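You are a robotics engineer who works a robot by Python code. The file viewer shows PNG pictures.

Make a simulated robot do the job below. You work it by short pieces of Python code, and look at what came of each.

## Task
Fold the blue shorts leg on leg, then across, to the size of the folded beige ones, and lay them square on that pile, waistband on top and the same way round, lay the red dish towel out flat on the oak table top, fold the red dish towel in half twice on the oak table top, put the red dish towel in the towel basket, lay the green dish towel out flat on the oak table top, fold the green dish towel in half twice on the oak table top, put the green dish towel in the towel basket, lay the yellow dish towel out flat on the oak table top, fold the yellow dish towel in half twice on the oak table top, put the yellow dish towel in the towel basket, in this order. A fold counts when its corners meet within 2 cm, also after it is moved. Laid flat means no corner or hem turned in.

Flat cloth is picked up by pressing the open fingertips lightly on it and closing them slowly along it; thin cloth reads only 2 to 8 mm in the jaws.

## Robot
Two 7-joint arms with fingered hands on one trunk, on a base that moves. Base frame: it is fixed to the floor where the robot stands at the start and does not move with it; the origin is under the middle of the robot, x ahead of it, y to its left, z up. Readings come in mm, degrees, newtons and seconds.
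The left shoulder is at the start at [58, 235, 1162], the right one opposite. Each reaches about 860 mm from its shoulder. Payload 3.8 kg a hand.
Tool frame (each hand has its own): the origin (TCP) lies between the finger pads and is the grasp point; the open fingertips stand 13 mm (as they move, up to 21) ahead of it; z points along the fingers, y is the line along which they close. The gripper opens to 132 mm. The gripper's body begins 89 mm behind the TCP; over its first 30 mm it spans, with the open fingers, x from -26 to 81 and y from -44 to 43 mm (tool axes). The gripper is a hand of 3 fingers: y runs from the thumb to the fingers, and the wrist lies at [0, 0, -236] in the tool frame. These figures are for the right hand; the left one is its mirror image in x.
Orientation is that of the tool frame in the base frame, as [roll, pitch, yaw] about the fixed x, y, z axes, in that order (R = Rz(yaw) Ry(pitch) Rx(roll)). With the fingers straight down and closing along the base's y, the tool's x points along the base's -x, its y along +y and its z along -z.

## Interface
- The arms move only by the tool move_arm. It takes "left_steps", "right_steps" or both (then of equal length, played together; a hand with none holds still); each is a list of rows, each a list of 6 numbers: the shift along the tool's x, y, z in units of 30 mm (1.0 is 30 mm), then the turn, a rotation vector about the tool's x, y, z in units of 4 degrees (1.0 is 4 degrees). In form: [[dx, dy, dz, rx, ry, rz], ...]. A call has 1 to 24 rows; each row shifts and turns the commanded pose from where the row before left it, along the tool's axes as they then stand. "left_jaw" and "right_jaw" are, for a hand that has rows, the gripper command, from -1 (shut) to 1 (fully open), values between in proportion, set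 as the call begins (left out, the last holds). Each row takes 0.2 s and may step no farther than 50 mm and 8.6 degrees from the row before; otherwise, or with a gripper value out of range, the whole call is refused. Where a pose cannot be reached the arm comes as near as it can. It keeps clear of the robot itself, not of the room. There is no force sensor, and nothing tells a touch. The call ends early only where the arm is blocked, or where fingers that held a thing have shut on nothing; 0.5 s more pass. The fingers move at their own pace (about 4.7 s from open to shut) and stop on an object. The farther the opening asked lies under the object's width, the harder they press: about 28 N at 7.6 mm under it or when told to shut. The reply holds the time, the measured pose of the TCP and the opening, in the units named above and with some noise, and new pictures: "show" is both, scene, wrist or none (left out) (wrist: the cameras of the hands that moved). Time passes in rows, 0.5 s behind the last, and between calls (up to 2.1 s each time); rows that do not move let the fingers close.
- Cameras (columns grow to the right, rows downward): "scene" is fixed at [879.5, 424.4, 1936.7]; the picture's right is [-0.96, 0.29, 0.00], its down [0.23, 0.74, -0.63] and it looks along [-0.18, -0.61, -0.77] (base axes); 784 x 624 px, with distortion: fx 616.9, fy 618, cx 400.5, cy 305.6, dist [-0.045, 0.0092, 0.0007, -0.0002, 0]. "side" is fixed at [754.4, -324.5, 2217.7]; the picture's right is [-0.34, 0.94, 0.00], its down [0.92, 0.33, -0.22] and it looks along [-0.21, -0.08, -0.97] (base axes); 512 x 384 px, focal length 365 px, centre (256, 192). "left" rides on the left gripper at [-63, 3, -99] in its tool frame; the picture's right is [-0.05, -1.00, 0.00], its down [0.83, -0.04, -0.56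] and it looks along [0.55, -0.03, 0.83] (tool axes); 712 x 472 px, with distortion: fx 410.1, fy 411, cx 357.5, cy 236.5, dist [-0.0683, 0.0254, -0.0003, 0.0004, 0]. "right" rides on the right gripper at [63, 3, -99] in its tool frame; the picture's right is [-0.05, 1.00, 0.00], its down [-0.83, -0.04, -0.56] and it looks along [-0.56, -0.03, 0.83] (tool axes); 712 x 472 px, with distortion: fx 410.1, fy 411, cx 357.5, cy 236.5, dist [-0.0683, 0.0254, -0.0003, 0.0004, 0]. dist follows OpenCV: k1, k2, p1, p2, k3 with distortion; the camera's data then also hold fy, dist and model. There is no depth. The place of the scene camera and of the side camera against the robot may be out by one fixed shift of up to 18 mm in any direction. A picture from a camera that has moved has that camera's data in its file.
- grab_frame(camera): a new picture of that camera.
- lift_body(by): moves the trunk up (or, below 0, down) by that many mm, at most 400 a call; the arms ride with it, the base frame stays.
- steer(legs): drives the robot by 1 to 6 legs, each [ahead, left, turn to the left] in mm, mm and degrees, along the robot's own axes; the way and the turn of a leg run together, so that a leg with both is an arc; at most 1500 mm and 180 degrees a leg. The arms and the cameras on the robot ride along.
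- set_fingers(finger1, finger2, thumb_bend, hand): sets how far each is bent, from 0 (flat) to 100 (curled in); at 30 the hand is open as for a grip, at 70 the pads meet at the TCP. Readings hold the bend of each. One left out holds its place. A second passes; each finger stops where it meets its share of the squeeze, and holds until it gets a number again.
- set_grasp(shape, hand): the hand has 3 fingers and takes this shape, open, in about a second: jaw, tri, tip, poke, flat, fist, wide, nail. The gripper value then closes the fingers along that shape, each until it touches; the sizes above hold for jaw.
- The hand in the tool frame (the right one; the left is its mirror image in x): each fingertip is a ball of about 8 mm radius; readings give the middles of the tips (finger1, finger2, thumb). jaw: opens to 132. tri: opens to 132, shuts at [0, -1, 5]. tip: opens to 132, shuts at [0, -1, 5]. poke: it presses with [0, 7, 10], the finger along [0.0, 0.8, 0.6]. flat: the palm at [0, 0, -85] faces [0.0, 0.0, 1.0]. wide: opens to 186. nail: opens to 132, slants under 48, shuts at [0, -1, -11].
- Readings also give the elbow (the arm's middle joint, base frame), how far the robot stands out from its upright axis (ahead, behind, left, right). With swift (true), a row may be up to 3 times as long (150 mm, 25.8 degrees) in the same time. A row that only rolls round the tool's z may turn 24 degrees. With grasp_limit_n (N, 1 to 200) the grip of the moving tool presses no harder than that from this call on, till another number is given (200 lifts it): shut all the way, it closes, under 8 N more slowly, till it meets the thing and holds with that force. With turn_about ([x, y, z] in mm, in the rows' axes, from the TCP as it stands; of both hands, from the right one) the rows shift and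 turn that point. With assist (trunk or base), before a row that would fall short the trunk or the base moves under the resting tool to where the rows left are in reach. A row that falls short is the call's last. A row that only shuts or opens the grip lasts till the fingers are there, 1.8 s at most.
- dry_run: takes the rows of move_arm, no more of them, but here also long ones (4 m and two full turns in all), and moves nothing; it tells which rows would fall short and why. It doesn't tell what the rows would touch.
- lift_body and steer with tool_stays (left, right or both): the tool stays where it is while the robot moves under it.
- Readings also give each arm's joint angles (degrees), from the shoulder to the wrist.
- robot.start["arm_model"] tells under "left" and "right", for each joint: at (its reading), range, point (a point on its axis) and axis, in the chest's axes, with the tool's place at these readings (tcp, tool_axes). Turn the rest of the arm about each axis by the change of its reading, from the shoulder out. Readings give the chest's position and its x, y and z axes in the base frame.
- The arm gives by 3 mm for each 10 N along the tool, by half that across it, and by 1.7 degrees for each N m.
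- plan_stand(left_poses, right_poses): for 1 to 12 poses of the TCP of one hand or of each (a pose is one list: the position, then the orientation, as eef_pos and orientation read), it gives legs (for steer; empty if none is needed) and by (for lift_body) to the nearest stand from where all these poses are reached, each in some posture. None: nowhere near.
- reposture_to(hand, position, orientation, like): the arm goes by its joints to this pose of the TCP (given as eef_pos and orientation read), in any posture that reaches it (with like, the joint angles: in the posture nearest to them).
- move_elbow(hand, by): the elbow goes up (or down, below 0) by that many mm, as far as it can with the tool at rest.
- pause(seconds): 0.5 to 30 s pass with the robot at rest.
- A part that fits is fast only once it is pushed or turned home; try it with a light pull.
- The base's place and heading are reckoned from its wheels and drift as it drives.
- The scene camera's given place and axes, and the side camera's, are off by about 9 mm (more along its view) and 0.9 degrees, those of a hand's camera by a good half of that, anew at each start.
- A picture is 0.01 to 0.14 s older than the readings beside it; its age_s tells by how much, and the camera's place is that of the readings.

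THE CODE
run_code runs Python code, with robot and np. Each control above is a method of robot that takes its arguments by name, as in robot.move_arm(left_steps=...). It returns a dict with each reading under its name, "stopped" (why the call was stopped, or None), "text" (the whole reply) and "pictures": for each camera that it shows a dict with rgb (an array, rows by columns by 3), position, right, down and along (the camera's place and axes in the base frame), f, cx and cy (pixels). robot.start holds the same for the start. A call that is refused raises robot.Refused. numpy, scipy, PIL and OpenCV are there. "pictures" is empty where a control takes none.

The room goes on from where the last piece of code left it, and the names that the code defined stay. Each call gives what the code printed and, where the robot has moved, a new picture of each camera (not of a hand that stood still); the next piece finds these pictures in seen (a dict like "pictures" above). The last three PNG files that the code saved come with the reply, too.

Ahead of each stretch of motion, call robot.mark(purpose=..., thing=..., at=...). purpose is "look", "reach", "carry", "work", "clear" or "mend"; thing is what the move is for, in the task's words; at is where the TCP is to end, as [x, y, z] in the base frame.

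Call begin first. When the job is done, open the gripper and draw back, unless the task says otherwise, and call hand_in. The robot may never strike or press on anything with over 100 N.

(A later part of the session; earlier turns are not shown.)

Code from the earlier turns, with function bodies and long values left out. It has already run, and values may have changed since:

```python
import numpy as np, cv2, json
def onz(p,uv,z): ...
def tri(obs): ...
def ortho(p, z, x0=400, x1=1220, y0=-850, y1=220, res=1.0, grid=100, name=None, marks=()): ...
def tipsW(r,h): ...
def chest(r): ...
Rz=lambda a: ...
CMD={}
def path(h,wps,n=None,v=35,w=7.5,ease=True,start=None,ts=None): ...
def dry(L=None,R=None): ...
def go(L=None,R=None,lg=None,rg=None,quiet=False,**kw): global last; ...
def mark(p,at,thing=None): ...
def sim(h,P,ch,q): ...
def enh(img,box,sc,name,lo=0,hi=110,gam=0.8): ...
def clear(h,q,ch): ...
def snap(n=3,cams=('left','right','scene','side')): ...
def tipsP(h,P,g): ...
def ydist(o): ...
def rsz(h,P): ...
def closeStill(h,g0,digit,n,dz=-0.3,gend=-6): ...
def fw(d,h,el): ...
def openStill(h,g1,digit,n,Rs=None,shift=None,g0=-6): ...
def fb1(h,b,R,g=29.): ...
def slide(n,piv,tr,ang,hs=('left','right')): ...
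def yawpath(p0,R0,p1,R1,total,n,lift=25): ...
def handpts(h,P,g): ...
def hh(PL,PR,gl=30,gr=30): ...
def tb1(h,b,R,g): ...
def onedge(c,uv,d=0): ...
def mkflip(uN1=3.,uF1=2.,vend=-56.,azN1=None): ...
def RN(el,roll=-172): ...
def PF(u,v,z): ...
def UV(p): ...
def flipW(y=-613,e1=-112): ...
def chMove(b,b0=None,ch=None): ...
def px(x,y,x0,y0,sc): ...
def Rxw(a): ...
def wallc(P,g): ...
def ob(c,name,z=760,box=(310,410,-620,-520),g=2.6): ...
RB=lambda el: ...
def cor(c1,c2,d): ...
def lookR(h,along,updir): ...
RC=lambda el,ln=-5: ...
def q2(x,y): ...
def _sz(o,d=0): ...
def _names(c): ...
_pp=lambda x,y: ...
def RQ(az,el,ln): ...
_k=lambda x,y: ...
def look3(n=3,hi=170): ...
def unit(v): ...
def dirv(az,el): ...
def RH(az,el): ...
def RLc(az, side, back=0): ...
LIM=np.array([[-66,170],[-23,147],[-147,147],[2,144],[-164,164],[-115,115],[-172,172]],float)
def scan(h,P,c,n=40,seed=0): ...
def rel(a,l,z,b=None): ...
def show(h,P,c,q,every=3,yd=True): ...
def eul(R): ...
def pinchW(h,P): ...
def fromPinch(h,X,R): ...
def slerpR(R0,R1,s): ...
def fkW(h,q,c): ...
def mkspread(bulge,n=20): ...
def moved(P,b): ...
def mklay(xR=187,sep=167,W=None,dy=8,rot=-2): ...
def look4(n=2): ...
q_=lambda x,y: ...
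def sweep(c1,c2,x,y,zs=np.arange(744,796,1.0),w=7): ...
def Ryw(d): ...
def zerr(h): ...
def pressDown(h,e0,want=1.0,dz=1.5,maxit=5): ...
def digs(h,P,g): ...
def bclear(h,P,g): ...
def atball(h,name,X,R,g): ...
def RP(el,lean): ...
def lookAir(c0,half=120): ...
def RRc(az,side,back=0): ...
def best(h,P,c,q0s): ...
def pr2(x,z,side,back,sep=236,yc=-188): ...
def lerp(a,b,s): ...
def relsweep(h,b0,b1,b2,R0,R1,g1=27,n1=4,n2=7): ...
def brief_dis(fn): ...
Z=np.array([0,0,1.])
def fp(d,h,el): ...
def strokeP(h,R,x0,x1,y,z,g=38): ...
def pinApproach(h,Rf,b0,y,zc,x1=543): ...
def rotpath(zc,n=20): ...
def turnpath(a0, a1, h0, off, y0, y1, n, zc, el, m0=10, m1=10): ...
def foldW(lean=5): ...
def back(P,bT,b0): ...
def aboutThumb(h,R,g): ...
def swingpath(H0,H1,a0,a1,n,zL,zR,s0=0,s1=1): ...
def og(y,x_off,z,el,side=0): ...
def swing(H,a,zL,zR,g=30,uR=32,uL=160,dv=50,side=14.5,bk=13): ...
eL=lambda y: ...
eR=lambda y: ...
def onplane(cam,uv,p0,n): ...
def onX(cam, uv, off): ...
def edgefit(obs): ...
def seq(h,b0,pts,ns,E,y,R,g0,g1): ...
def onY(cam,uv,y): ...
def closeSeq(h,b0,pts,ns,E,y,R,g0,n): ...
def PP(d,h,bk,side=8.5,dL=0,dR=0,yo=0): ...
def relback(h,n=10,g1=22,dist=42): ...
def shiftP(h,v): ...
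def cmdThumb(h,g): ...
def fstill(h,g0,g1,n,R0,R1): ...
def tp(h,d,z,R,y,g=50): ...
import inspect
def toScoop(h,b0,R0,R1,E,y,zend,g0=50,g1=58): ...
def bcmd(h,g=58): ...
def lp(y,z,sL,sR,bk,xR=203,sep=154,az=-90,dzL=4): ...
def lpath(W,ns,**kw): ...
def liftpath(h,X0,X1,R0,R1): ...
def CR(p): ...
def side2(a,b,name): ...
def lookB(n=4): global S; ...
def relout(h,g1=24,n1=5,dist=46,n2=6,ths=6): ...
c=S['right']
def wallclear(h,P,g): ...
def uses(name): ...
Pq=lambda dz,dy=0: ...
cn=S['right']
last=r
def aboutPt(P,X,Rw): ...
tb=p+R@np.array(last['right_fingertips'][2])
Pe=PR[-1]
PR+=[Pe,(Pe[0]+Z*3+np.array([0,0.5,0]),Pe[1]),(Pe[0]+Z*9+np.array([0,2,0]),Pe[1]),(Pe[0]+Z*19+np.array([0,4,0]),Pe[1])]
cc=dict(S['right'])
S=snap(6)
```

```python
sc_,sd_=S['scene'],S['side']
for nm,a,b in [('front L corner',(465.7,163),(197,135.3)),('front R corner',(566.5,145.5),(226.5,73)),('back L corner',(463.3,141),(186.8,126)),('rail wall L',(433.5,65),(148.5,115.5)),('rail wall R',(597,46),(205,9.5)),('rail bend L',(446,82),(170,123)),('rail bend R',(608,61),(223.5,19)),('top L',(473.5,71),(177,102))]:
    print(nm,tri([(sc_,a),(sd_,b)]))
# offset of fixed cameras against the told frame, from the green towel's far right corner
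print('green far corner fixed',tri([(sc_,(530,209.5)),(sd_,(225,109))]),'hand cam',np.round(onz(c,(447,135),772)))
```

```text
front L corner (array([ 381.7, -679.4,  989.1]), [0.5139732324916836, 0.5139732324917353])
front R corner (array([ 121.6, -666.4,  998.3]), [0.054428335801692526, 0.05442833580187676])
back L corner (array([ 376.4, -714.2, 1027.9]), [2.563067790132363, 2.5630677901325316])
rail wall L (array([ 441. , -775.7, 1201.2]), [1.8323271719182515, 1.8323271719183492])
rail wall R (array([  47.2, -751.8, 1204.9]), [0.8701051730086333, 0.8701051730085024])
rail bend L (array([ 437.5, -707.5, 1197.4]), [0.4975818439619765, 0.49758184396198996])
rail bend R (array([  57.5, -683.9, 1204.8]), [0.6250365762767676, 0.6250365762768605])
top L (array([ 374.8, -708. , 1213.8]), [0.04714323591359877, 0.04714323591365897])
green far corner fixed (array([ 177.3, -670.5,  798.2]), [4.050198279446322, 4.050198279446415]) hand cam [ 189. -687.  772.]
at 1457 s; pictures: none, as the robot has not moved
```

```python
azY=-93
uxY=np.array([-np.sin(np.radians(azY)),np.cos(np.radians(azY)),0]); fwY=np.array([np.cos(np.radians(azY)),np.sin(np.radians(azY)),0])
GL=np.array([363,-684,1008.]); GR=np.array([141,-672,1017.])
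def ypose(h,X,s,b): return fromPinch(h,np.array(X,float),(RLc if h=='left' else RRc)(azY,s,b))
def lin(h,keys,ns):
    out=[]
    for a,b,n in zip(keys[:-1],keys[1:],ns):
        for i in range(1,n+1):
            t=i/n; out.append(ypose(h,np.array(a[0])*(1-t)+np.array(b[0])*t,a[1]*(1-t)+b[1]*t,a[2]*(1-t)+b[2]*t))
    return out
def testY(s,b,by=25,dz=0,verbose=False):
    res={}
    ch=chMove((225 if by<20 else 203.7,by,-90 if by<20 else -88.3))
    ch=(ch[0]+np.array([0,0,dz]),ch[1]) if isinstance(ch,tuple) else ch
    for h,G,sg in (('left',GL,1),('right',GR,-1)):
        keys=[(G+np.array([0,110,-110]),10,40),(G+np.array([sg*25,80,-40]),s*0.6,95),(G+np.array([sg*30,20,-20]),s,b),(G,s,b),(G+np.array([0,90,40]),s*0.9,b-25),(G+np.array([0,190,150]),40,80),(G+np.array([0,330,220]),35,45)]
        P=lin(h,keys,[8,8,3,5,6,6])
        o=sim(h,P,ch,last[h+'_joint angles'])
        q=np.array([x[1] for x in o]); err=max(x[0] for x in o)
        m=np.minimum(q-LIM[:,0],LIM[:,1]-q).min(0)
        res[h]=(round(err,1),np.round(m).astype(int).tolist(),np.round(o[18][1]).astype(int).tolist(),np.round(o[18][2]).astype(int).tolist(),np.round(o[18][3]).astype(int).tolist())
    print(s,b,by,dz); [print('   ',h,v) for h,v in res.items()]
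print(type(chMove((205,25,-90))))
for s,b,by in [(30,135,25),(45,135,25),(60,135,25),(30,135,-60),(45,135,-60),(60,135,-60),(45,150,-60),(60,150,-60),(20,125,25),(20,140,-60)]: testY(s,b,by)
```

```text
<class 'tuple'>
30 135 25 0
    left (0.2, [34, 30, 59, 5, 45, 50, 68], [58, 8, 21, 46, -46, 62, 32], [459, -249, 915], [491, -542, 861])
    right (7.7, [74, 60, 78, 0, 57, 4, 25], [68, 37, -68, 64, -106, -59, 146], [-138, -299, 987], [28, -518, 869])
45 135 25 0
    left (0.2, [37, 38, 62, 5, 45, 42, 71], [65, 23, -4, 31, -30, 70, 30], [515, -284, 967], [540, -571, 888])
    right (7.7, [74, 64, 82, 0, 36, 4, 7], [69, 42, -65, 61, -127, -52, 165], [-160, -299, 1004], [-24, -542, 896])
60 135 25 0
    left (10.6, [51, 38, 77, 6, 44, 27, 87], [79, 29, -34, 11, -13, 84, 29], [511, -321, 1035], [573, -594, 929])
    right (7.9, [71, 43, 76, 0, 77, 5, 54], [59, 20, 1, 53, -51, 60, 42], [-84, -277, 935], [-64, -575, 931])
30 135 -60 0
    left (25.1, [11, 38, 49, 0, 39, 46, 13], [52, 47, -54, 80, -124, -55, 157], [649, -309, 962], [491, -542, 861])
    right (75.5, [63, 38, 76, 0, 58, 4, 37], [61, 47, -70, 87, -101, -61, 133], [-182, -340, 986], [28, -518, 869])
45 135 -60 0
    left (25.1, [9, 37, 49, 0, 42, 48, 46], [42, 14, 12, 73, -52, 60, 48], [520, -274, 868], [540, -571, 888])
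    right (75.5, [63, 53, 83, 0, 41, 4, 19], [60, 52, -63, 85, -122, -48, 152], [-206, -329, 999], [-24, -542, 896])
60 135 -60 0
    left (25.1, [9, 37, 49, 0, 42, 46, 55], [49, 30, -4, 65, -40, 65, 46], [588, -310, 918], [576, -609, 924])
    right (233.1, [89, 0, 92, 0, 0, 0, 0], [43, 19, 3, 80, -58, 55, 54], [-88, -282, 878], [-64, -576, 931])
45 150 -60 0
    left (220.8, [85, 20, 92, 0, 39, 0, 0], [50, 12, 18, 56, -49, 77, 29], [502, -311, 890], [538, -606, 861])
    right (75.5, [63, 56, 82, 0, 31, 4, 20], [63, 46, -65, 71, -132, -63, 152], [-174, -348, 990], [-26, -578, 869])
60 150 -60 0
    left (25.1, [9, 37, 49, 0, 42, 33, 58], [54, 26, 1, 52, -41, 79, 29], [560, -336, 929], [575, -633, 904])
    right (233.1, [89, 0, 82, 0, 0, 0, 0], [67, 51, -65, 70, -147, -58, 166], [-193, -353, 1021], [-65, -601, 912])
20 125 25 0
    left (0.2, [50, 38, 77, 6, 43, 55, 10], [57, 37, -46, 67, -120, -44, 160], [585, -242, 952], [455, -502, 879])
    right (7.6, [74, 62, 76, 0, 77, 4, 41], [68, 39, -70, 76, -83, -60, 129], [-144, -298, 990], [68, -482, 886])
20 140 -60 0
    left (31.4, [12, 40, 49, 0, 42, 45, 22], [55, 42, -59, 75, -115, -66, 148], [620, -322, 951], [453, -542, 835])
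    right (76.7, [63, 26, 70, 0, 58, 4, 42], [65, 40, -76, 80, -96, -76, 129], [-145, -358, 978], [66, -522, 843])
at 1457 s; pictures: none, as the robot has not moved
```

```python
def testY2(s,b,top=(215,255,35,60)):
    ch=chest(last)
    for h,G,sg in (('left',GL,1),('right',GR,-1)):
        keys=[(G+np.array([0,115,-95]),10,42),(G+np.array([0,85,-45]),s*0.7,85),(G+np.array([0,45,-25]),s,b),(G+np.array([0,0,-15]),s,b),(G,s,b),(G+np.array([0,70,35]),s,b-5),(G+np.array([0,150,140]),s+3,88),(G+np.array([0,top[0],top[1]]),top[2],top[3]),(G+np.array([0,top[0]+20,top[1]]),35,40)]
        P=lin(h,keys,[6,6,3,2,4,6,6,3])
        o=sim(h,P,ch,last[h+'_joint angles'])
        q=np.array([x[1] for x in o]); err=max(x[0] for x in o)
        m=np.minimum(q-LIM[:,0],LIM[:,1]-q).min(0)
        print(h,s,b,'err',round(err,1),'margins',np.round(m).astype(int))
        for i in (5,11,16,20,26,32,35): print('    ',i,np.round(o[i][1]).astype(int),'el',np.round(o[i][2]).astype(int),'wr',np.round(o[i][3]).astype(int),clear(h,o[i][1],ch))
testY2(25,118); testY2(18,112)
```

```text
left 25 118 err 0.2 margins [52 30 83 11 45 53 73]
     5 [ 47  56 -43 114 -17 -35  80] el [ 677 -182  985] wr [ 448 -374  985] (343, 558, 360)
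     11 [ 38   7   9  82 -58  32  59] el [ 470 -154  849] wr [ 475 -451  882] (355, 576, 285)
     16 [ 46   9  10  73 -57  33  59] el [ 470 -199  875] wr [ 475 -496  906] (308, 531, 240)
     20 [ 36  27  -9 100 -66   7  89] el [ 571 -148  872] wr [ 476 -418  959] (324, 587, 318)
     26 [ 70  86 -49 132   3 -31  91] el [ 737 -163 1164] wr [ 487 -327 1157] (333, 581, 409)
     32 [113  97 -61 122 103 -42  38] el [ 730 -125 1270] wr [ 510 -306 1363] (388, 618, 432)
     35 [118  90 -60 111 119 -62  39] el [ 712 -156 1283] wr [ 508 -330 1415] (389, 586, 407)
right 25 118 err 0.2 margins [58 64 84  4 67 34 44]
     5 [ 62  50 -61 118 -23 -64  88] el [-206 -268 1001] wr [  80 -353  992] (341, 426, 362)
     11 [ 58  44 -63  91 -81 -51 121] el [-186 -260  969] wr [  49 -428  889] (350, 435, 285)
     16 [ 64  42 -62  84 -80 -46 126] el [-170 -283  987] wr [  49 -473  914] (302, 413, 240)
     20 [ 59  51 -59 109 -60 -49 104] el [-215 -258  996] wr [  49 -395  966] (320, 435, 318)
     26 [ 79  68 -52 139   6 -65  83] el [-257 -271 1129] wr [  39 -303 1164] (335, 421, 410)
     32 [106  78 -40 129  77 -67  72] el [-261 -246 1252] wr [  11 -278 1371] (394, 445, 433)
     35 [112  74 -40 118  97 -77  71] el [-243 -258 1268] wr [   9 -302 1424] (395, 434, 409)
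left 18 112 err 0.2 margins [62 52 92  8 49 48 28]
     5 [ 50  55 -47 115 -20 -44  83] el [ 671 -194  988] wr [ 428 -368  985] (347, 546, 366)
     11 [  42   38  -33   90 -101  -24  135] el [ 609 -177  912] wr [ 449 -430  899] (355, 559, 305)
     16 [  50   38  -34   82 -102  -22  141] el [ 597 -216  934] wr [ 449 -475  923] (306, 521, 259)
     20 [ 43  47 -33 107 -54 -25  96] el [ 647 -177  943] wr [ 449 -398  977] (327, 562, 336)
     26 [ 66  79 -42 135   8 -46  82] el [ 728 -181 1132] wr [ 461 -314 1157] (345, 562, 421)
     32 [100  95 -45 122 101 -46  40] el [ 731 -138 1252] wr [ 510 -306 1363] (388, 605, 432)
     35 [108  87 -46 111 115 -67  42] el [ 712 -173 1262] wr [ 508 -330 1415] (389, 569, 407)
right 18 112 err 0.2 margins [63 65 79  3 69 33 56]
     5 [ 65  47 -65 117 -23 -72  89] el [-190 -281 1004] wr [ 101 -349  993] (345, 414, 367)
     11 [ 63  44 -68  96 -64 -60 112] el [-178 -275  983] wr [  77 -410  906] (351, 420, 305)
     16 [ 68  43 -67  89 -62 -55 114] el [-165 -294 1001] wr [  77 -455  931] (302, 402, 260)
     20 [ 66  50 -65 113 -47 -62  98] el [-203 -279 1016] wr [  78 -378  984] (325, 415, 337)
     26 [ 81  61 -53 140   5 -79  81] el [-229 -293 1117] wr [  66 -292 1165] (346, 399, 422)
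     32 [101  74 -33 129  75 -72  70] el [-253 -262 1233] wr [  11 -278 1371] (393, 430, 433)
     35 [107  70 -33 117  95 -82  71] el [-234 -274 1251] wr [   9 -302 1424] (391, 419, 409)
at 1457 s; pictures: none, as the robot has not moved
```

```python
K0R=(np.array([160,-560,905.]),10,42); K0L=(np.array([363,-572,913.]),10,42)
PeR=ypose('right',*K0R); PeL=ypose('left',*K0L)
p0,R0=CMD['right']; N=12; PR=[]
for i in range(1,N+1):
    t=i/N; sr=np.clip((t-0.1)/0.9,0,1)
    p=p0+(PeR[0]-p0)*np.array([t**1.5,t**3,1-(1-t)**1.6])+np.array([0,-22*np.sin(np.pi*t),0])
    PR.append((p,slerpR(R0,PeR[1],sr)))
PL=path('left',[PeL],n=N)
print(rsz('right',PR)); print([wallclear('right',p,45)[0] for p in PR]); print([bclear('right',p,45)[0] for p in PR]); print(hh(PL,PR,50,50))
_=show('right',PR,chest(last),last['right_joint angles'],3)
if dry(PL,PR):
    mark('clear',list(PR[-1][0]))
    go(PL,PR,lg=50,rg=50)
```

```text
([17, 16, 15, 14, 13, 12, 11, 11, 10, 9, 9, 8], [0.0, 5.8, 7.3, 7.3, 7.3, 7.3, 7.3, 7.3, 7.3, 7.3, 7.3, 7.3])
[18.9, 20.9, 18.4, 19.3, 22.2, 23.5, 26.1, 29.2, 32.2, 34.7, 36.4, 36.4]
[21, 26, 27, 27, 29, 32, 34, 36, 37, 39, 39, 38]
[86, 87, 88, 86, 83, 81, 79, 77, 75, 73, 72, 70]
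r 2 0.1 [ 84.  32. -58.  61.  90. -74. -17.] el [ -85. -345. 1059.] tcp [ 201. -568.  830.] 64 (137, 355, 139)
r 5 0.1 [ 82.  43. -58.  84.  77. -65.  16.] el [-141. -333. 1069.] tcp [ 190. -575.  868.] 94 (156, 365, 195)
r 8 0.0 [ 80.  47. -59. 101.  55. -66.  52.] el [-166. -323. 1072.] tcp [ 176. -570.  896.] 99 (206, 373, 260)
r 11 0.1 [ 78.  45. -60. 112.  35. -80.  81.] el [-161. -321. 1057.] tcp [ 159. -556.  909.] 104 (263, 376, 319)
every row is in reach
t 1460.1 stopped None base [203.7, 25.2, -88.3] chest [205.4, 10.3, 1145.8] trunk [-442.0, 40.0]
  left [364.9, -569.5, 918.6] [137.6, 7.5, -9.7] gap 49.5 q [ 72.  61. -54. 112.  46. -64.  62.] el [ 665. -253. 1080.]
  right [159.4, -555.4, 908.6] [137.8, -7.2, 3.7] gap 50.3 q [ 78.  45. -60. 112.  35. -81.  81.] el [-161. -321. 1057.]
  err left [0.9 0.4 0.9] [0.1 0.1 0. ] gap 49.5 tipz [939.  935.6 892.5]
  err right [ 0.2  0.7 -0.6] [0.2 0.2 0. ] gap 50.3 tipz [928.6 925.4 883.4]
at 1460 s; pictures: scene, right, left, side
```

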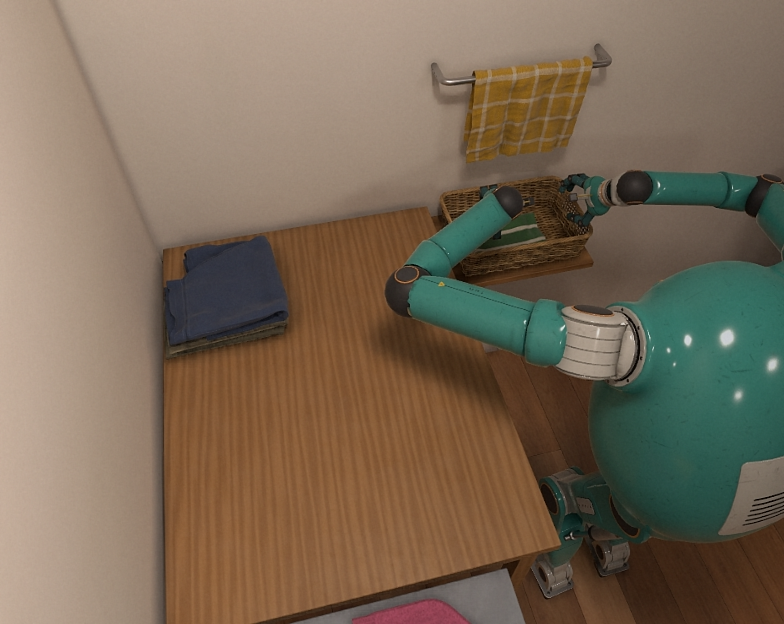

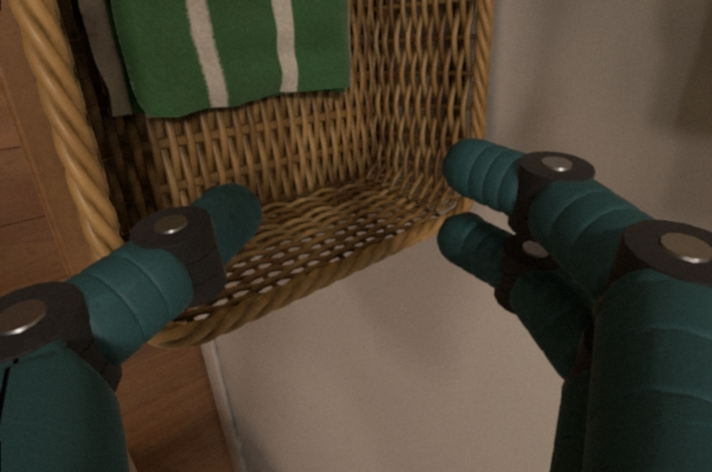

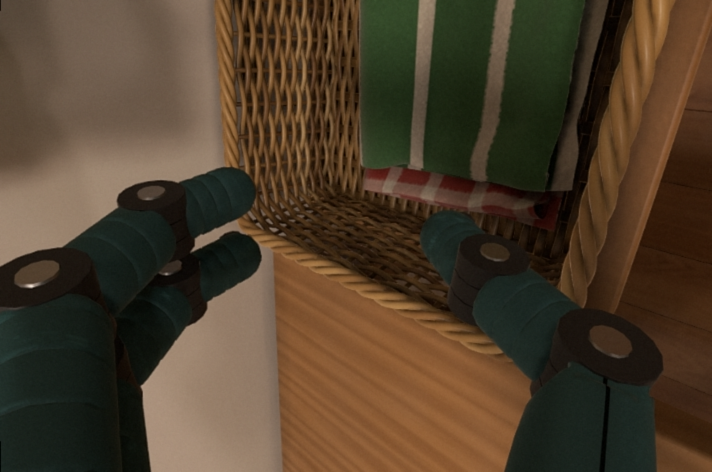

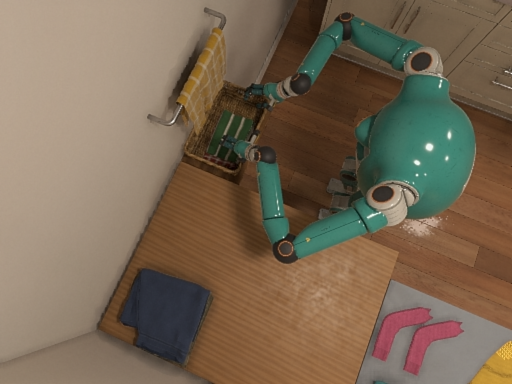

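```python
S=snap(8)
for k in ('left','right'):
    cc=dict(S[k]); cc['rgb']=np.clip(np.array(cc['rgb'],float)*2.2,0,255).astype(np.uint8)
    ortho(cc,762,*((150,290) if k=='right' else (270,410)),-710,-510,res=0.2,grid=10,name=f'/tmp/{k}.png')
enh(S['scene']['rgb'],(440,160,600,290),6,'/tmp/o.png',hi=170)
```

```text
at 1460 s; pictures: left.png, right.png, o.png
```

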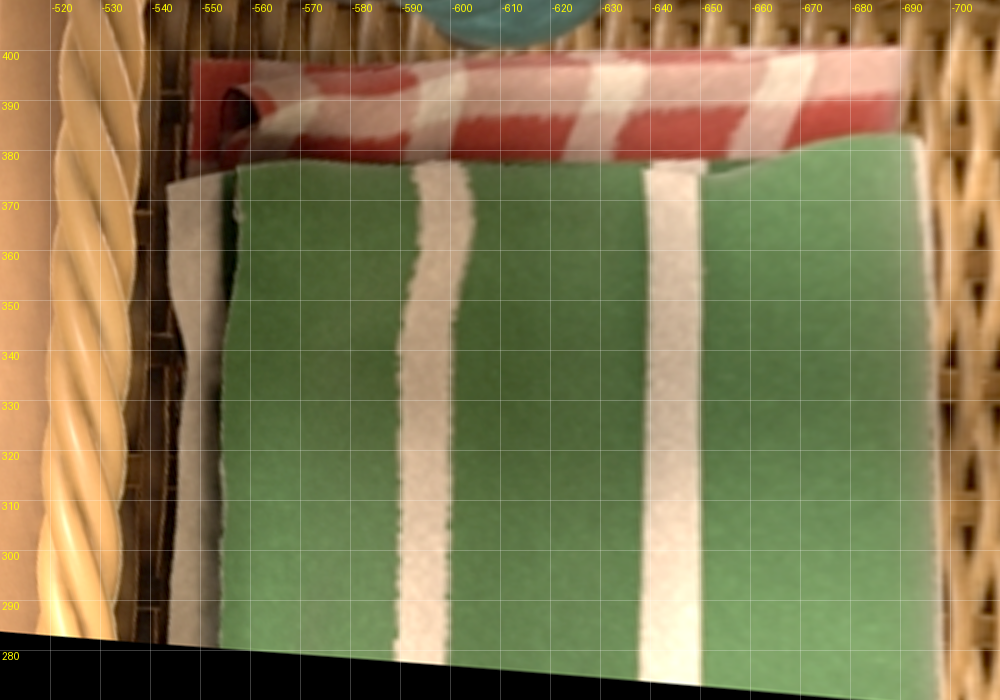

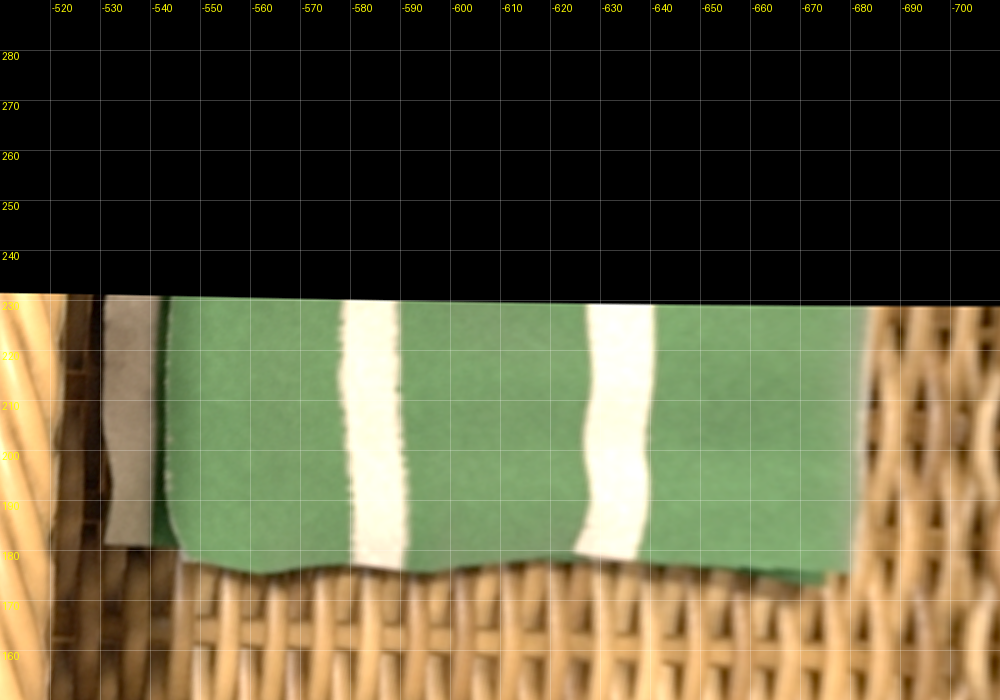

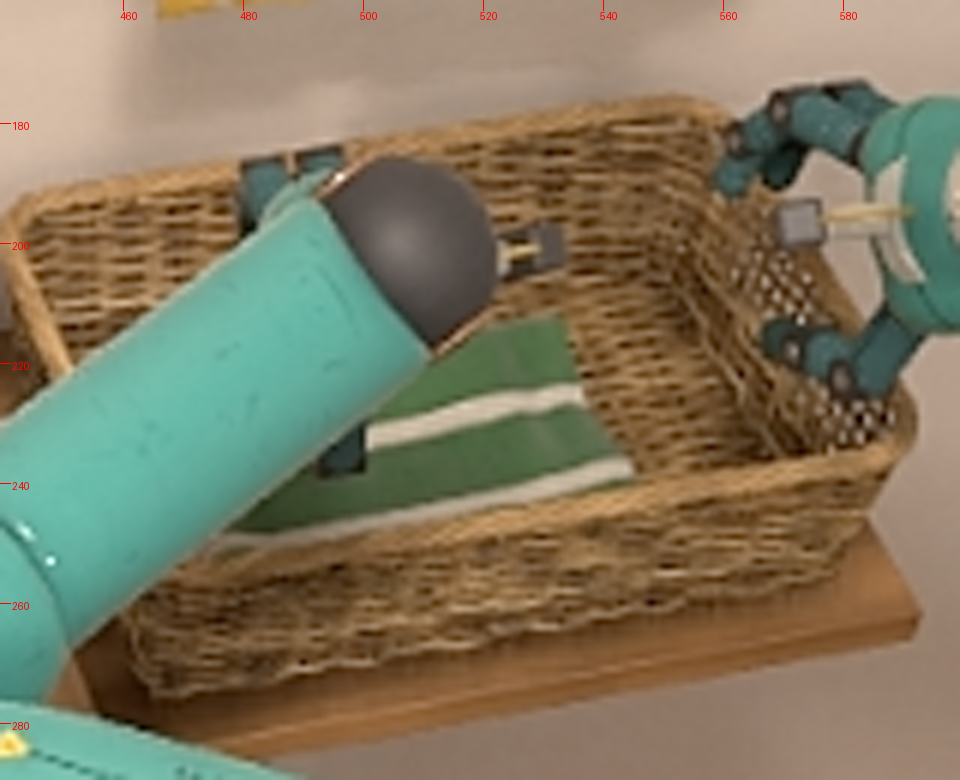

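```python
Sg=S
enh(S['right']['rgb'],(90,50,240,140),7,'/tmp/right.png',hi=100)
print(S['right']['position'])
```

```text
[ 204.1 -492.2  990.7]
at 1460 s; pictures: right.png
```

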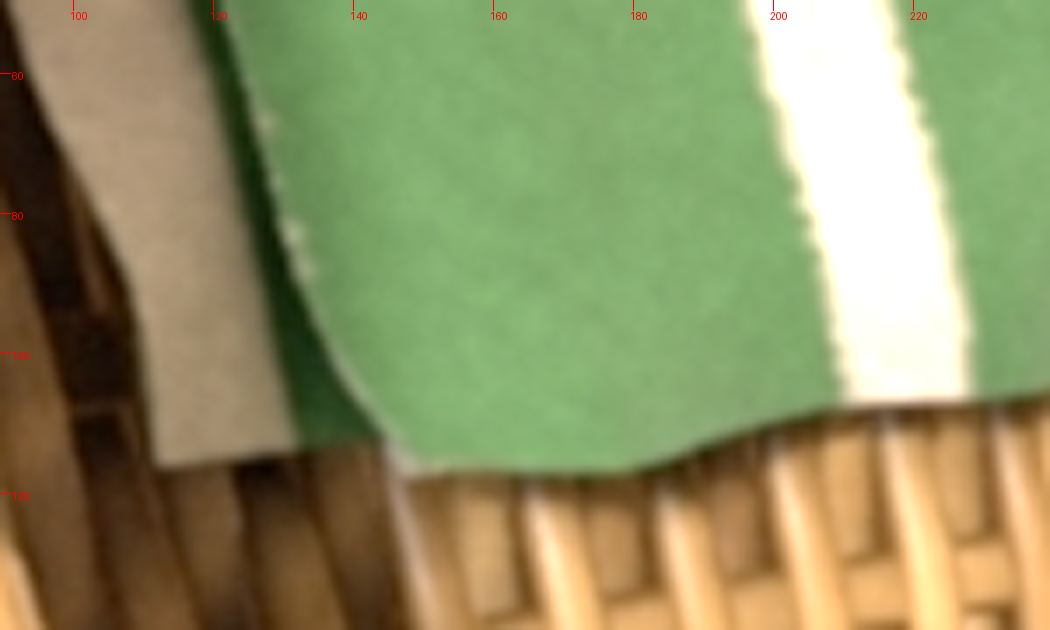

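```python
cp=dict(cn); cp['position']=np.array(cn['position'])+np.array([0.1,-3.6,-15.2])
for z in (752,757):
    print(z,'ply3 corner',np.round(onz(cp,(270,280),z),1),'ply4 corner',np.round(onz(cp,(271,301),z+3),1),'ply2 edge',[np.round(onz(cp,uv,z+2),1) for uv in [(264,180),(300,143),(345,103)]],'ply1',np.round(onz(cp,(261,266),750),1))
for z in (755,762,769): print(z,np.round(onz(Sg['right'],(112,116),z),1),np.round(onz(Sg['right'],(150,116),z),1))
```

```text
752 ply3 corner [ 175.1 -561.9  752. ] ply4 corner [ 171.4 -566.1  755. ] ply2 edge [array([ 195.6, -539. ,  754. ]), array([ 210.3, -538.5,  754. ]), array([ 227.4, -539. ,  754. ])] ply1 [ 175.9 -557.2  750. ]
757 ply3 corner [ 176.4 -560.7  757. ] ply4 corner [ 172.8 -564.7  760. ] ply2 edge [array([ 196.1, -538.8,  759. ]), array([ 210.1, -538.3,  759. ]), array([ 226.5, -538.8,  759. ])] ply1 [ 175.9 -557.2  750. ]
755 [ 180.7 -532.   755. ] [ 177.6 -549.7  755. ]
762 [ 181.4 -530.8  762. ] [ 178.4 -548.   762. ]
769 [ 182.1 -529.7  769. ] [ 179.1 -546.3  769. ]
at 1460 s; pictures: none, as the robot has not moved
```

```python
Rq=RRc(-38,20,13.5); gq=32
pin=np.array([190,-542.5,757.0])
p0,R0=CMD['right']; bb0=bcmd('right',50)
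PR=[]; N=15
for i in range(1,N+1):
    t=i/N; sr=min(1,t/0.75)
    tgt=pin+np.array([0,0.5,12]); b=bb0+(tgt-bb0)*np.array([t**0.8,t,t**1.4])+np.array([0,-24*np.sin(np.pi*t**0.8),0])
    PR.append(tb1('right',b,slerpR(R0,Rq,sr),max(gq,50-5.6*i)))
PR+=[Pq(7),Pq(3),Pq(0.5)]
print(rsz('right',PR)); print([wallclear('right',p,gq)[0] for p in PR]); print([bclear('right',p,gq)[0] for p in PR]); print(hh([CMD['left']]*len(PR),PR,50,40))
print(np.round(tipsP('right',PR[-1],gq),1))
if dry(None,PR) and min(wallclear('right',p,gq)[0] for p in PR)>2:
    mark('mend',list(PR[-1][0]))
    go(None,PR,rg=gq)
    e0=-0.45
    for k in range(3):
        print(np.round(tipsW(last,'right')[:,2],1),'zerr',round(zerr('right')-e0,2))
        if zerr('right')-e0>0.7: break
        p,R=CMD['right']; go(None,[(p-Z*1.1,R)],quiet=True)
    print(np.round(tipsW(last,'right'),1))
```

```text
([11, 9, 9, 9, 9, 9, 9, 10, 10, 11, 11, 11, 11, 11, 11, 5, 4, 2], [5.9, 5.9, 5.9, 5.9, 5.9, 5.9, 5.9, 5.9, 5.9, 5.9, 5.9, 1.5, 0.0, 0.0, 0.0, 0.0, 0.0, 0.0])
[39.3, 36.3, 32.9, 31.2, 30.0, 28.2, 25.0, 22.1, 20.1, 19.4, 20.4, 18.1, 14.2, 10.0, 5.8, 5.9, 5.7, 5.5]
[44, 42, 39, 37, 35, 33, 31, 29, 28, 28, 30, 26, 20, 14, 8, 8, 7, 6]
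[71, 73, 76, 79, 82, 85, 89, 92, 96, 100, 104, 107, 110, 114, 119, 121, 123, 124]
[[ 233.1 -561.8  772.5]
 [ 220.7 -580.7  764.5]
 [ 189.6 -542.3  757.6]]
every row is in reach
t 1464.2 stopped None base [203.7, 25.2, -88.3] chest [205.4, 11.0, 1146.4] trunk [-442.0, 40.0]
  left [364.4, -569.3, 918.7] [137.6, 7.5, -9.7] gap 49.5 q [ 72.  60. -54. 112.  46. -64.  62.] el [ 664. -252. 1080.]
  right [206.7, -556.5, 766.9] [165.6, -19.5, 56.7] gap 32.8 q [ 82.  24. -60.  47.  92. -75. -21.] el [ -45. -342. 1036.]
  err right [-0.2  1.2 -0.5] [ 0.  -0.1 -0.2] gap 32.8 tipz [771.8 763.3 757. ]
[771.8 763.3 757. ] zerr -0.03
  err right [-0.1  1.2 -0.5] [ 0.  -0.1 -0.2] gap 32.8 tipz [770.7 762.2 755.9]
[770.7 762.2 755.9] zerr -0.03
  err right [-0.3  1.5  0.2] [ 0.  -0.1 -0.2] gap 32.8 tipz [770.3 761.8 755.5]
[770.3 761.8 755.5] zerr 0.67
  err right [-0.3  1.5  1.2] [ 0.  -0.1 -0.2] gap 32.8 tipz [770.2 761.7 755.4]
[[ 232.4 -559.5  770.2]
 [ 221.2 -579.   761.7]
 [ 189.3 -541.3  755.4]]
at 1465 s; pictures: scene, right, side
```

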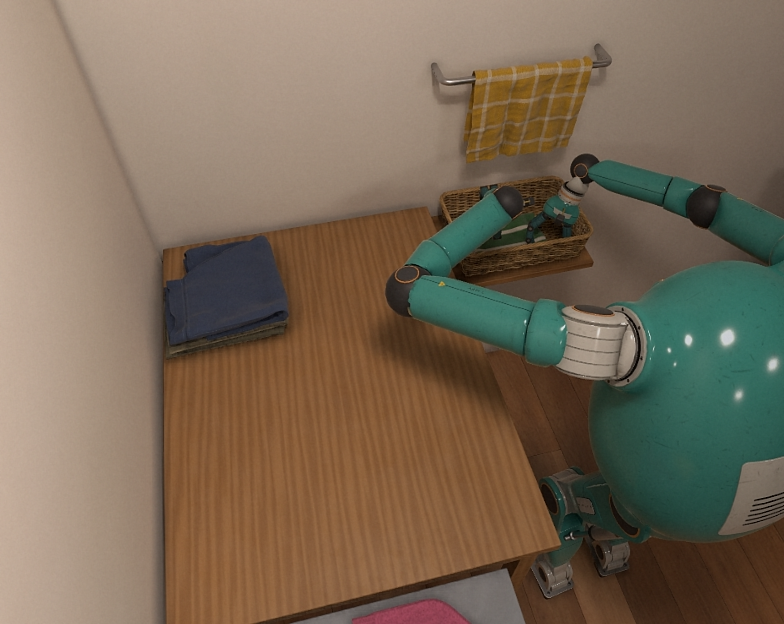

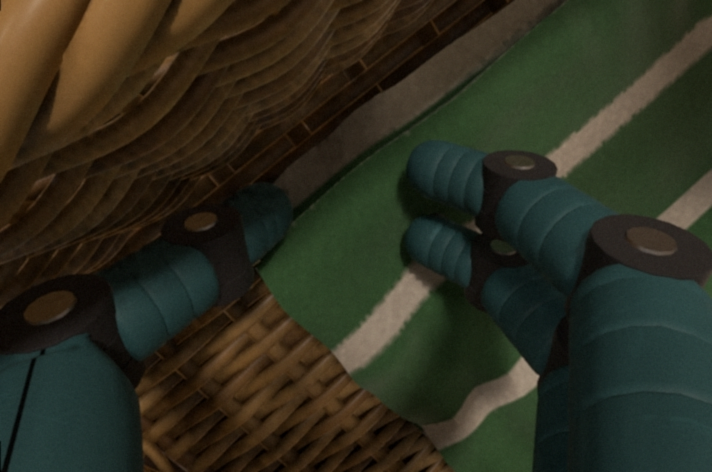

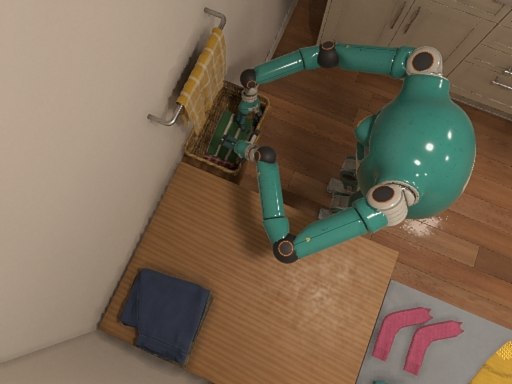

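```python
S=snap(8); Sp=S
enh(S['right']['rgb'],(200,100,460,340),4,'/tmp/right.png',hi=90)
```

```text
at 1465 s; pictures: right.png
```

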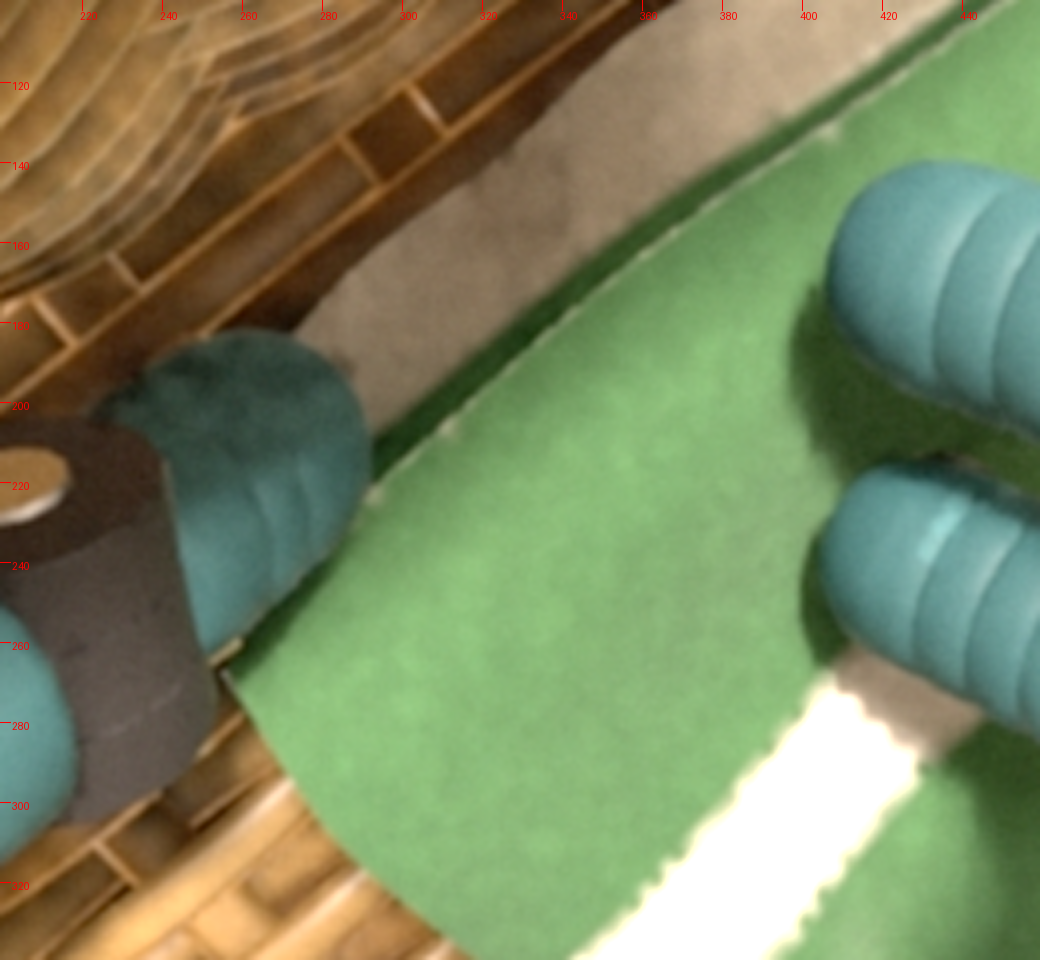

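```python
bnd=last['right_bend']; print(bnd)
r=robot.set_fingers(finger1=float(bnd[0])+2,finger2=float(bnd[1])+3.5,hand='right'); last=r
print(r['right_bend'],np.round(tipsW(last,'right'),1))
p,R=CMD['right']; tb=p+R@np.array(last['right_fingertips'][2])
PR=[aboutPt(CMD['right'],tb,Rz(a)) for a in (2,4,6,8)]
mark('mend',list(PR[-1][0]))
go(None,PR)
print(last['right_bend'],np.round(tipsW(last,'right'),1))
```

```text
[61.0, 60.0, 60.0]
[63.0, 62.0, 60.0] [[ 230.1 -558.2  769.2]
 [ 218.7 -577.8  761.2]
 [ 189.4 -541.4  755.4]]
t 1467.5 stopped None base [203.7, 25.2, -88.3] chest [205.4, 11.2, 1146.4] trunk [-442.0, 40.0]
  left [364.4, -569.1, 918.6] [137.6, 7.5, -9.7] gap 49.5 q [ 72.  60. -54. 112.  46. -64.  62.] el [ 664. -252. 1080.]
  right [208.4, -554.5, 764.9] [165.6, -19.4, 64.7] gap 30.8 q [ 84.  21. -60.  39.  92. -78. -32.] el [ -23. -344. 1041.]
  err right [-0.4  0.6  0.8] [-0.  -0.  -0.2] gap 30.8 tipz [768.8 761.3 755. ]
[63.0, 63.0, 60.0] [[ 231.8 -553.1  768.8]
 [ 222.1 -574.   761.3]
 [ 189.2 -542.1  755. ]]
at 1468 s; pictures: scene, right, side
```

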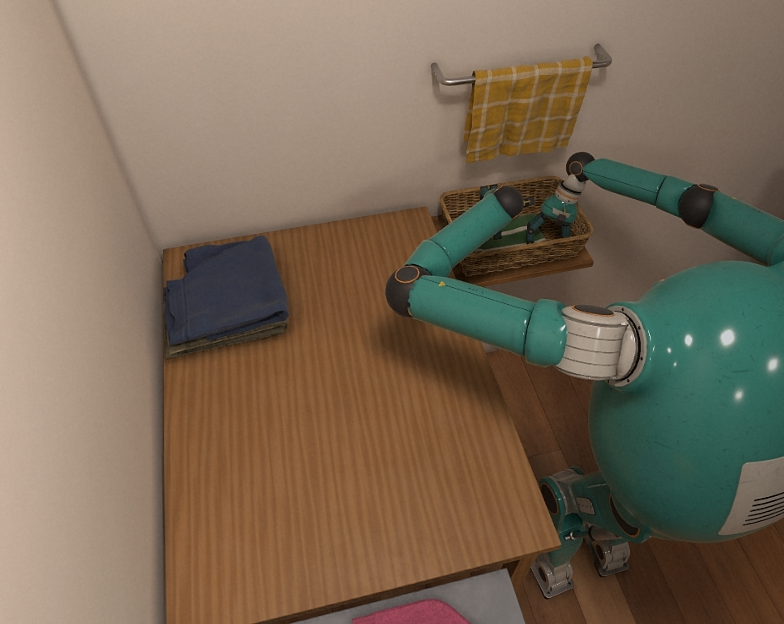

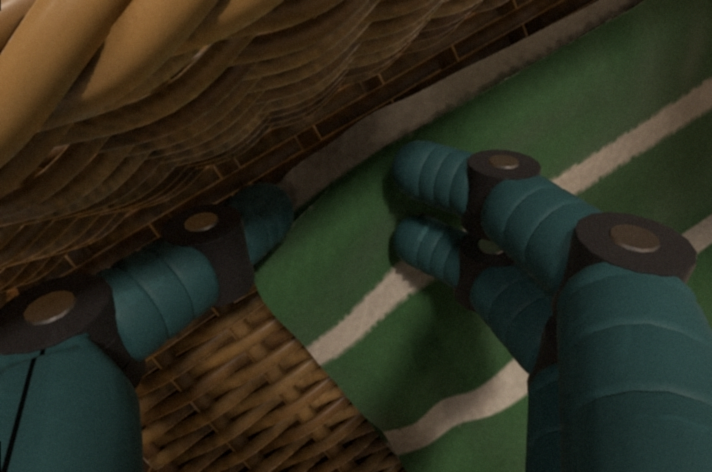

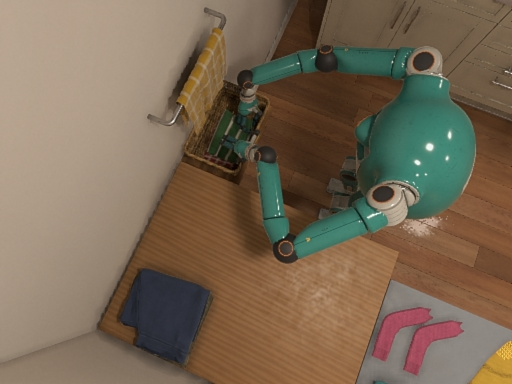

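```python
S=snap(8)
enh(S['right']['rgb'],(200,80,500,380),3.4,'/tmp/right.png',hi=90)
cc=dict(S['right']); cc['rgb']=np.clip(np.array(cc['rgb'],float)*2.4,0,255).astype(np.uint8)
ortho(cc,760,150,300,-660,-510,res=0.17,grid=10,name='/tmp/o.png')
```

```text
at 1468 s; pictures: right.png, o.png
```

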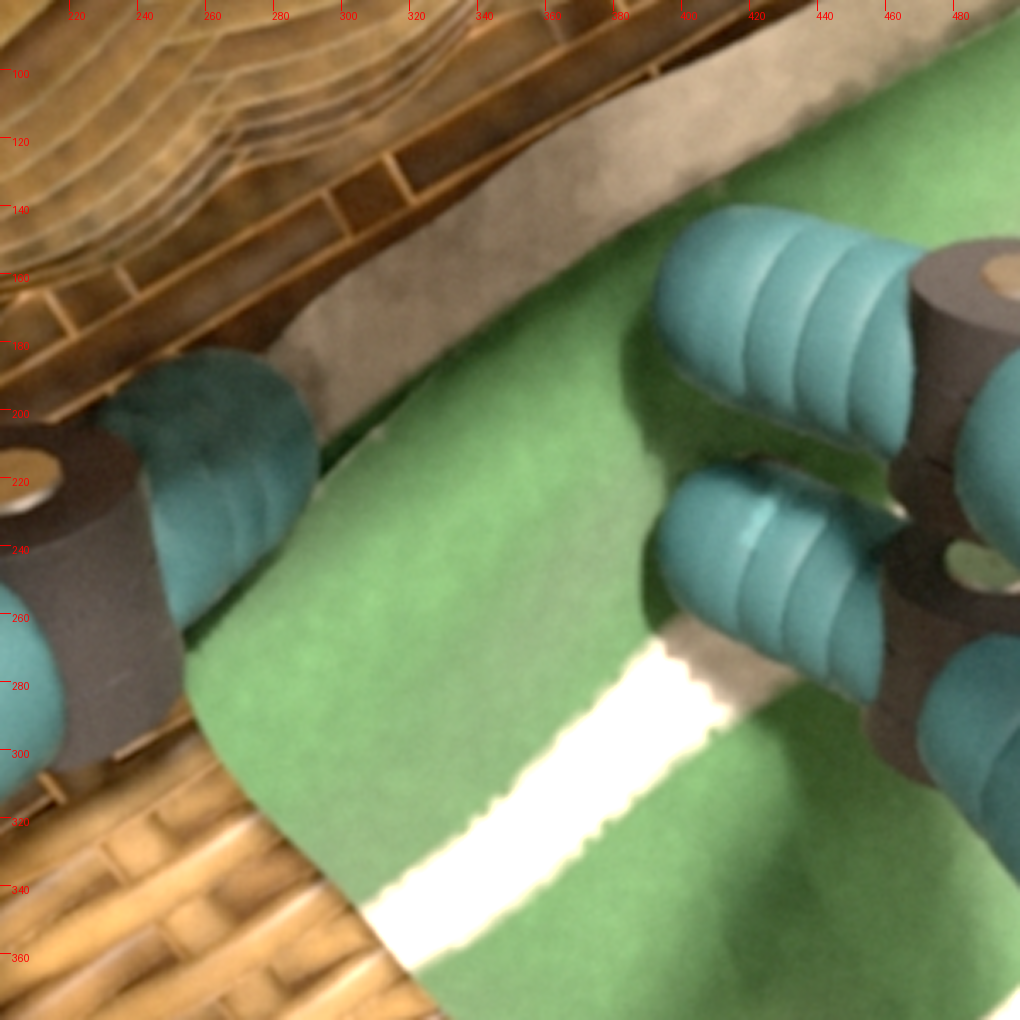

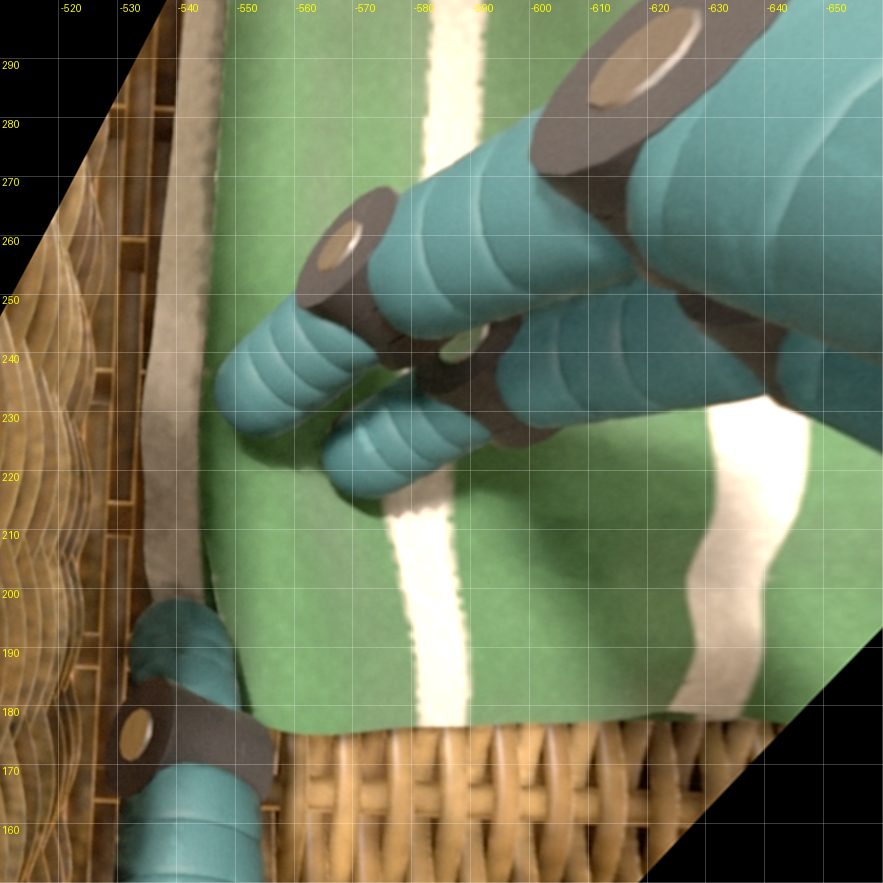

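```python
p0,R0=CMD['right']
PR=[(p0+Z*3,R0),(p0+Z*10+np.array([0,1,0]),R0)]
p1=p0+Z*18; N=12
for i in range(1,N+1):
    t=i/N; sr=np.clip((t-0.1)/0.9,0,1)
    p=p1+(PeR[0]-p1)*np.array([t**1.5,t**3,1-(1-t)**1.6])+np.array([0,-22*np.sin(np.pi*t),0])
    PR.append((p,slerpR(R0,PeR[1],sr)))
print(rsz('right',PR)); print([wallclear('right',p,32)[0] for p in PR])
mark('clear',list(PR[-1][0]))
go(None,PR)
```

```text
([3, 7, 25, 17, 16, 15, 14, 12, 12, 11, 10, 10, 9, 9], [0.0, 0.0, 0.0, 5.4, 6.8, 6.8, 6.8, 6.8, 6.8, 6.8, 6.8, 6.8, 6.8, 6.8])
[10.9, 10.3, 18.6, 18.9, 17.8, 20.4, 25.2, 29.3, 32.4, 35.5, 38.3, 40.5, 41.8, 41.3]
t 1470.7 stopped None base [203.7, 25.2, -88.3] chest [205.5, 10.8, 1146.1] trunk [-442.0, 40.0]
  left [364.5, -569.3, 918.9] [137.6, 7.5, -9.7] gap 49.5 q [ 72.  60. -54. 112.  46. -64.  62.] el [ 664. -253. 1080.]
  right [158.9, -554.8, 909.0] [137.7, -7.6, 3.5] gap 30.8 q [ 80.  46. -63. 112.  36. -79.  83.] el [-163. -323. 1068.]
  err right [-0.3  1.3 -0.2] [ 0.1 -0.2 -0.2] gap 30.8 tipz [920.  917.4 889.4]
at 1471 s; pictures: scene, right, side
```

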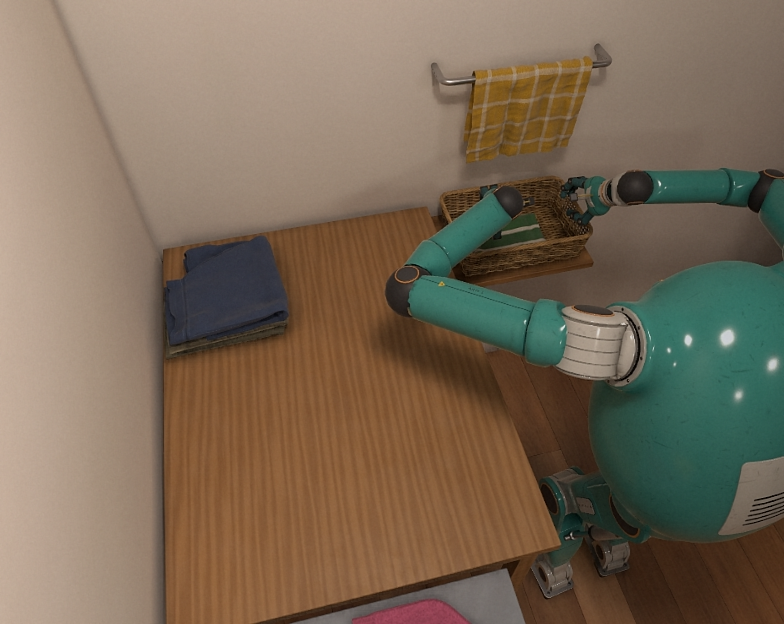

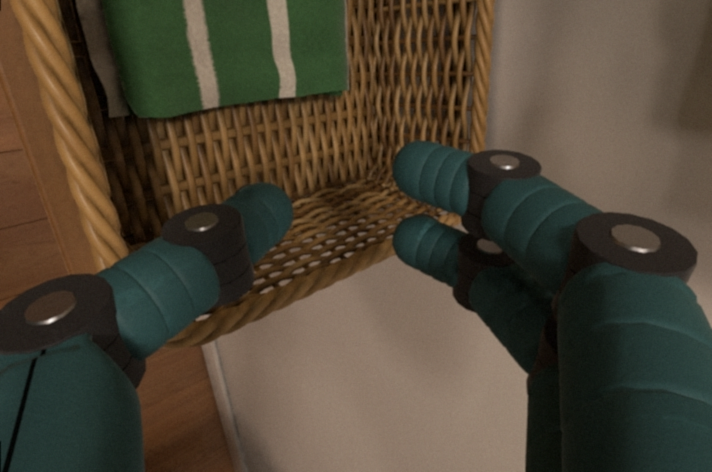

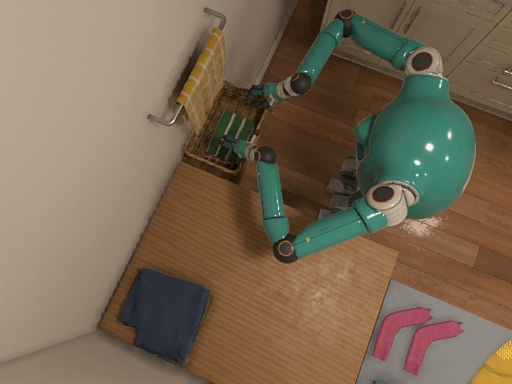

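```python
S=snap(8)
for k in ('left','right'):
    cc=dict(S[k]); cc['rgb']=np.clip(np.array(cc['rgb'],float)*2.2,0,255).astype(np.uint8)
    ortho(cc,762,*((150,240) if k=='right' else (270,410)),-710,-510,res=0.2,grid=10,name=f'/tmp/{k}.png')
enh(S['right']['rgb'],(80,40,230,140),7,'/tmp/o.png',hi=100)
```

```text
at 1471 s; pictures: left.png, right.png, o.png
```

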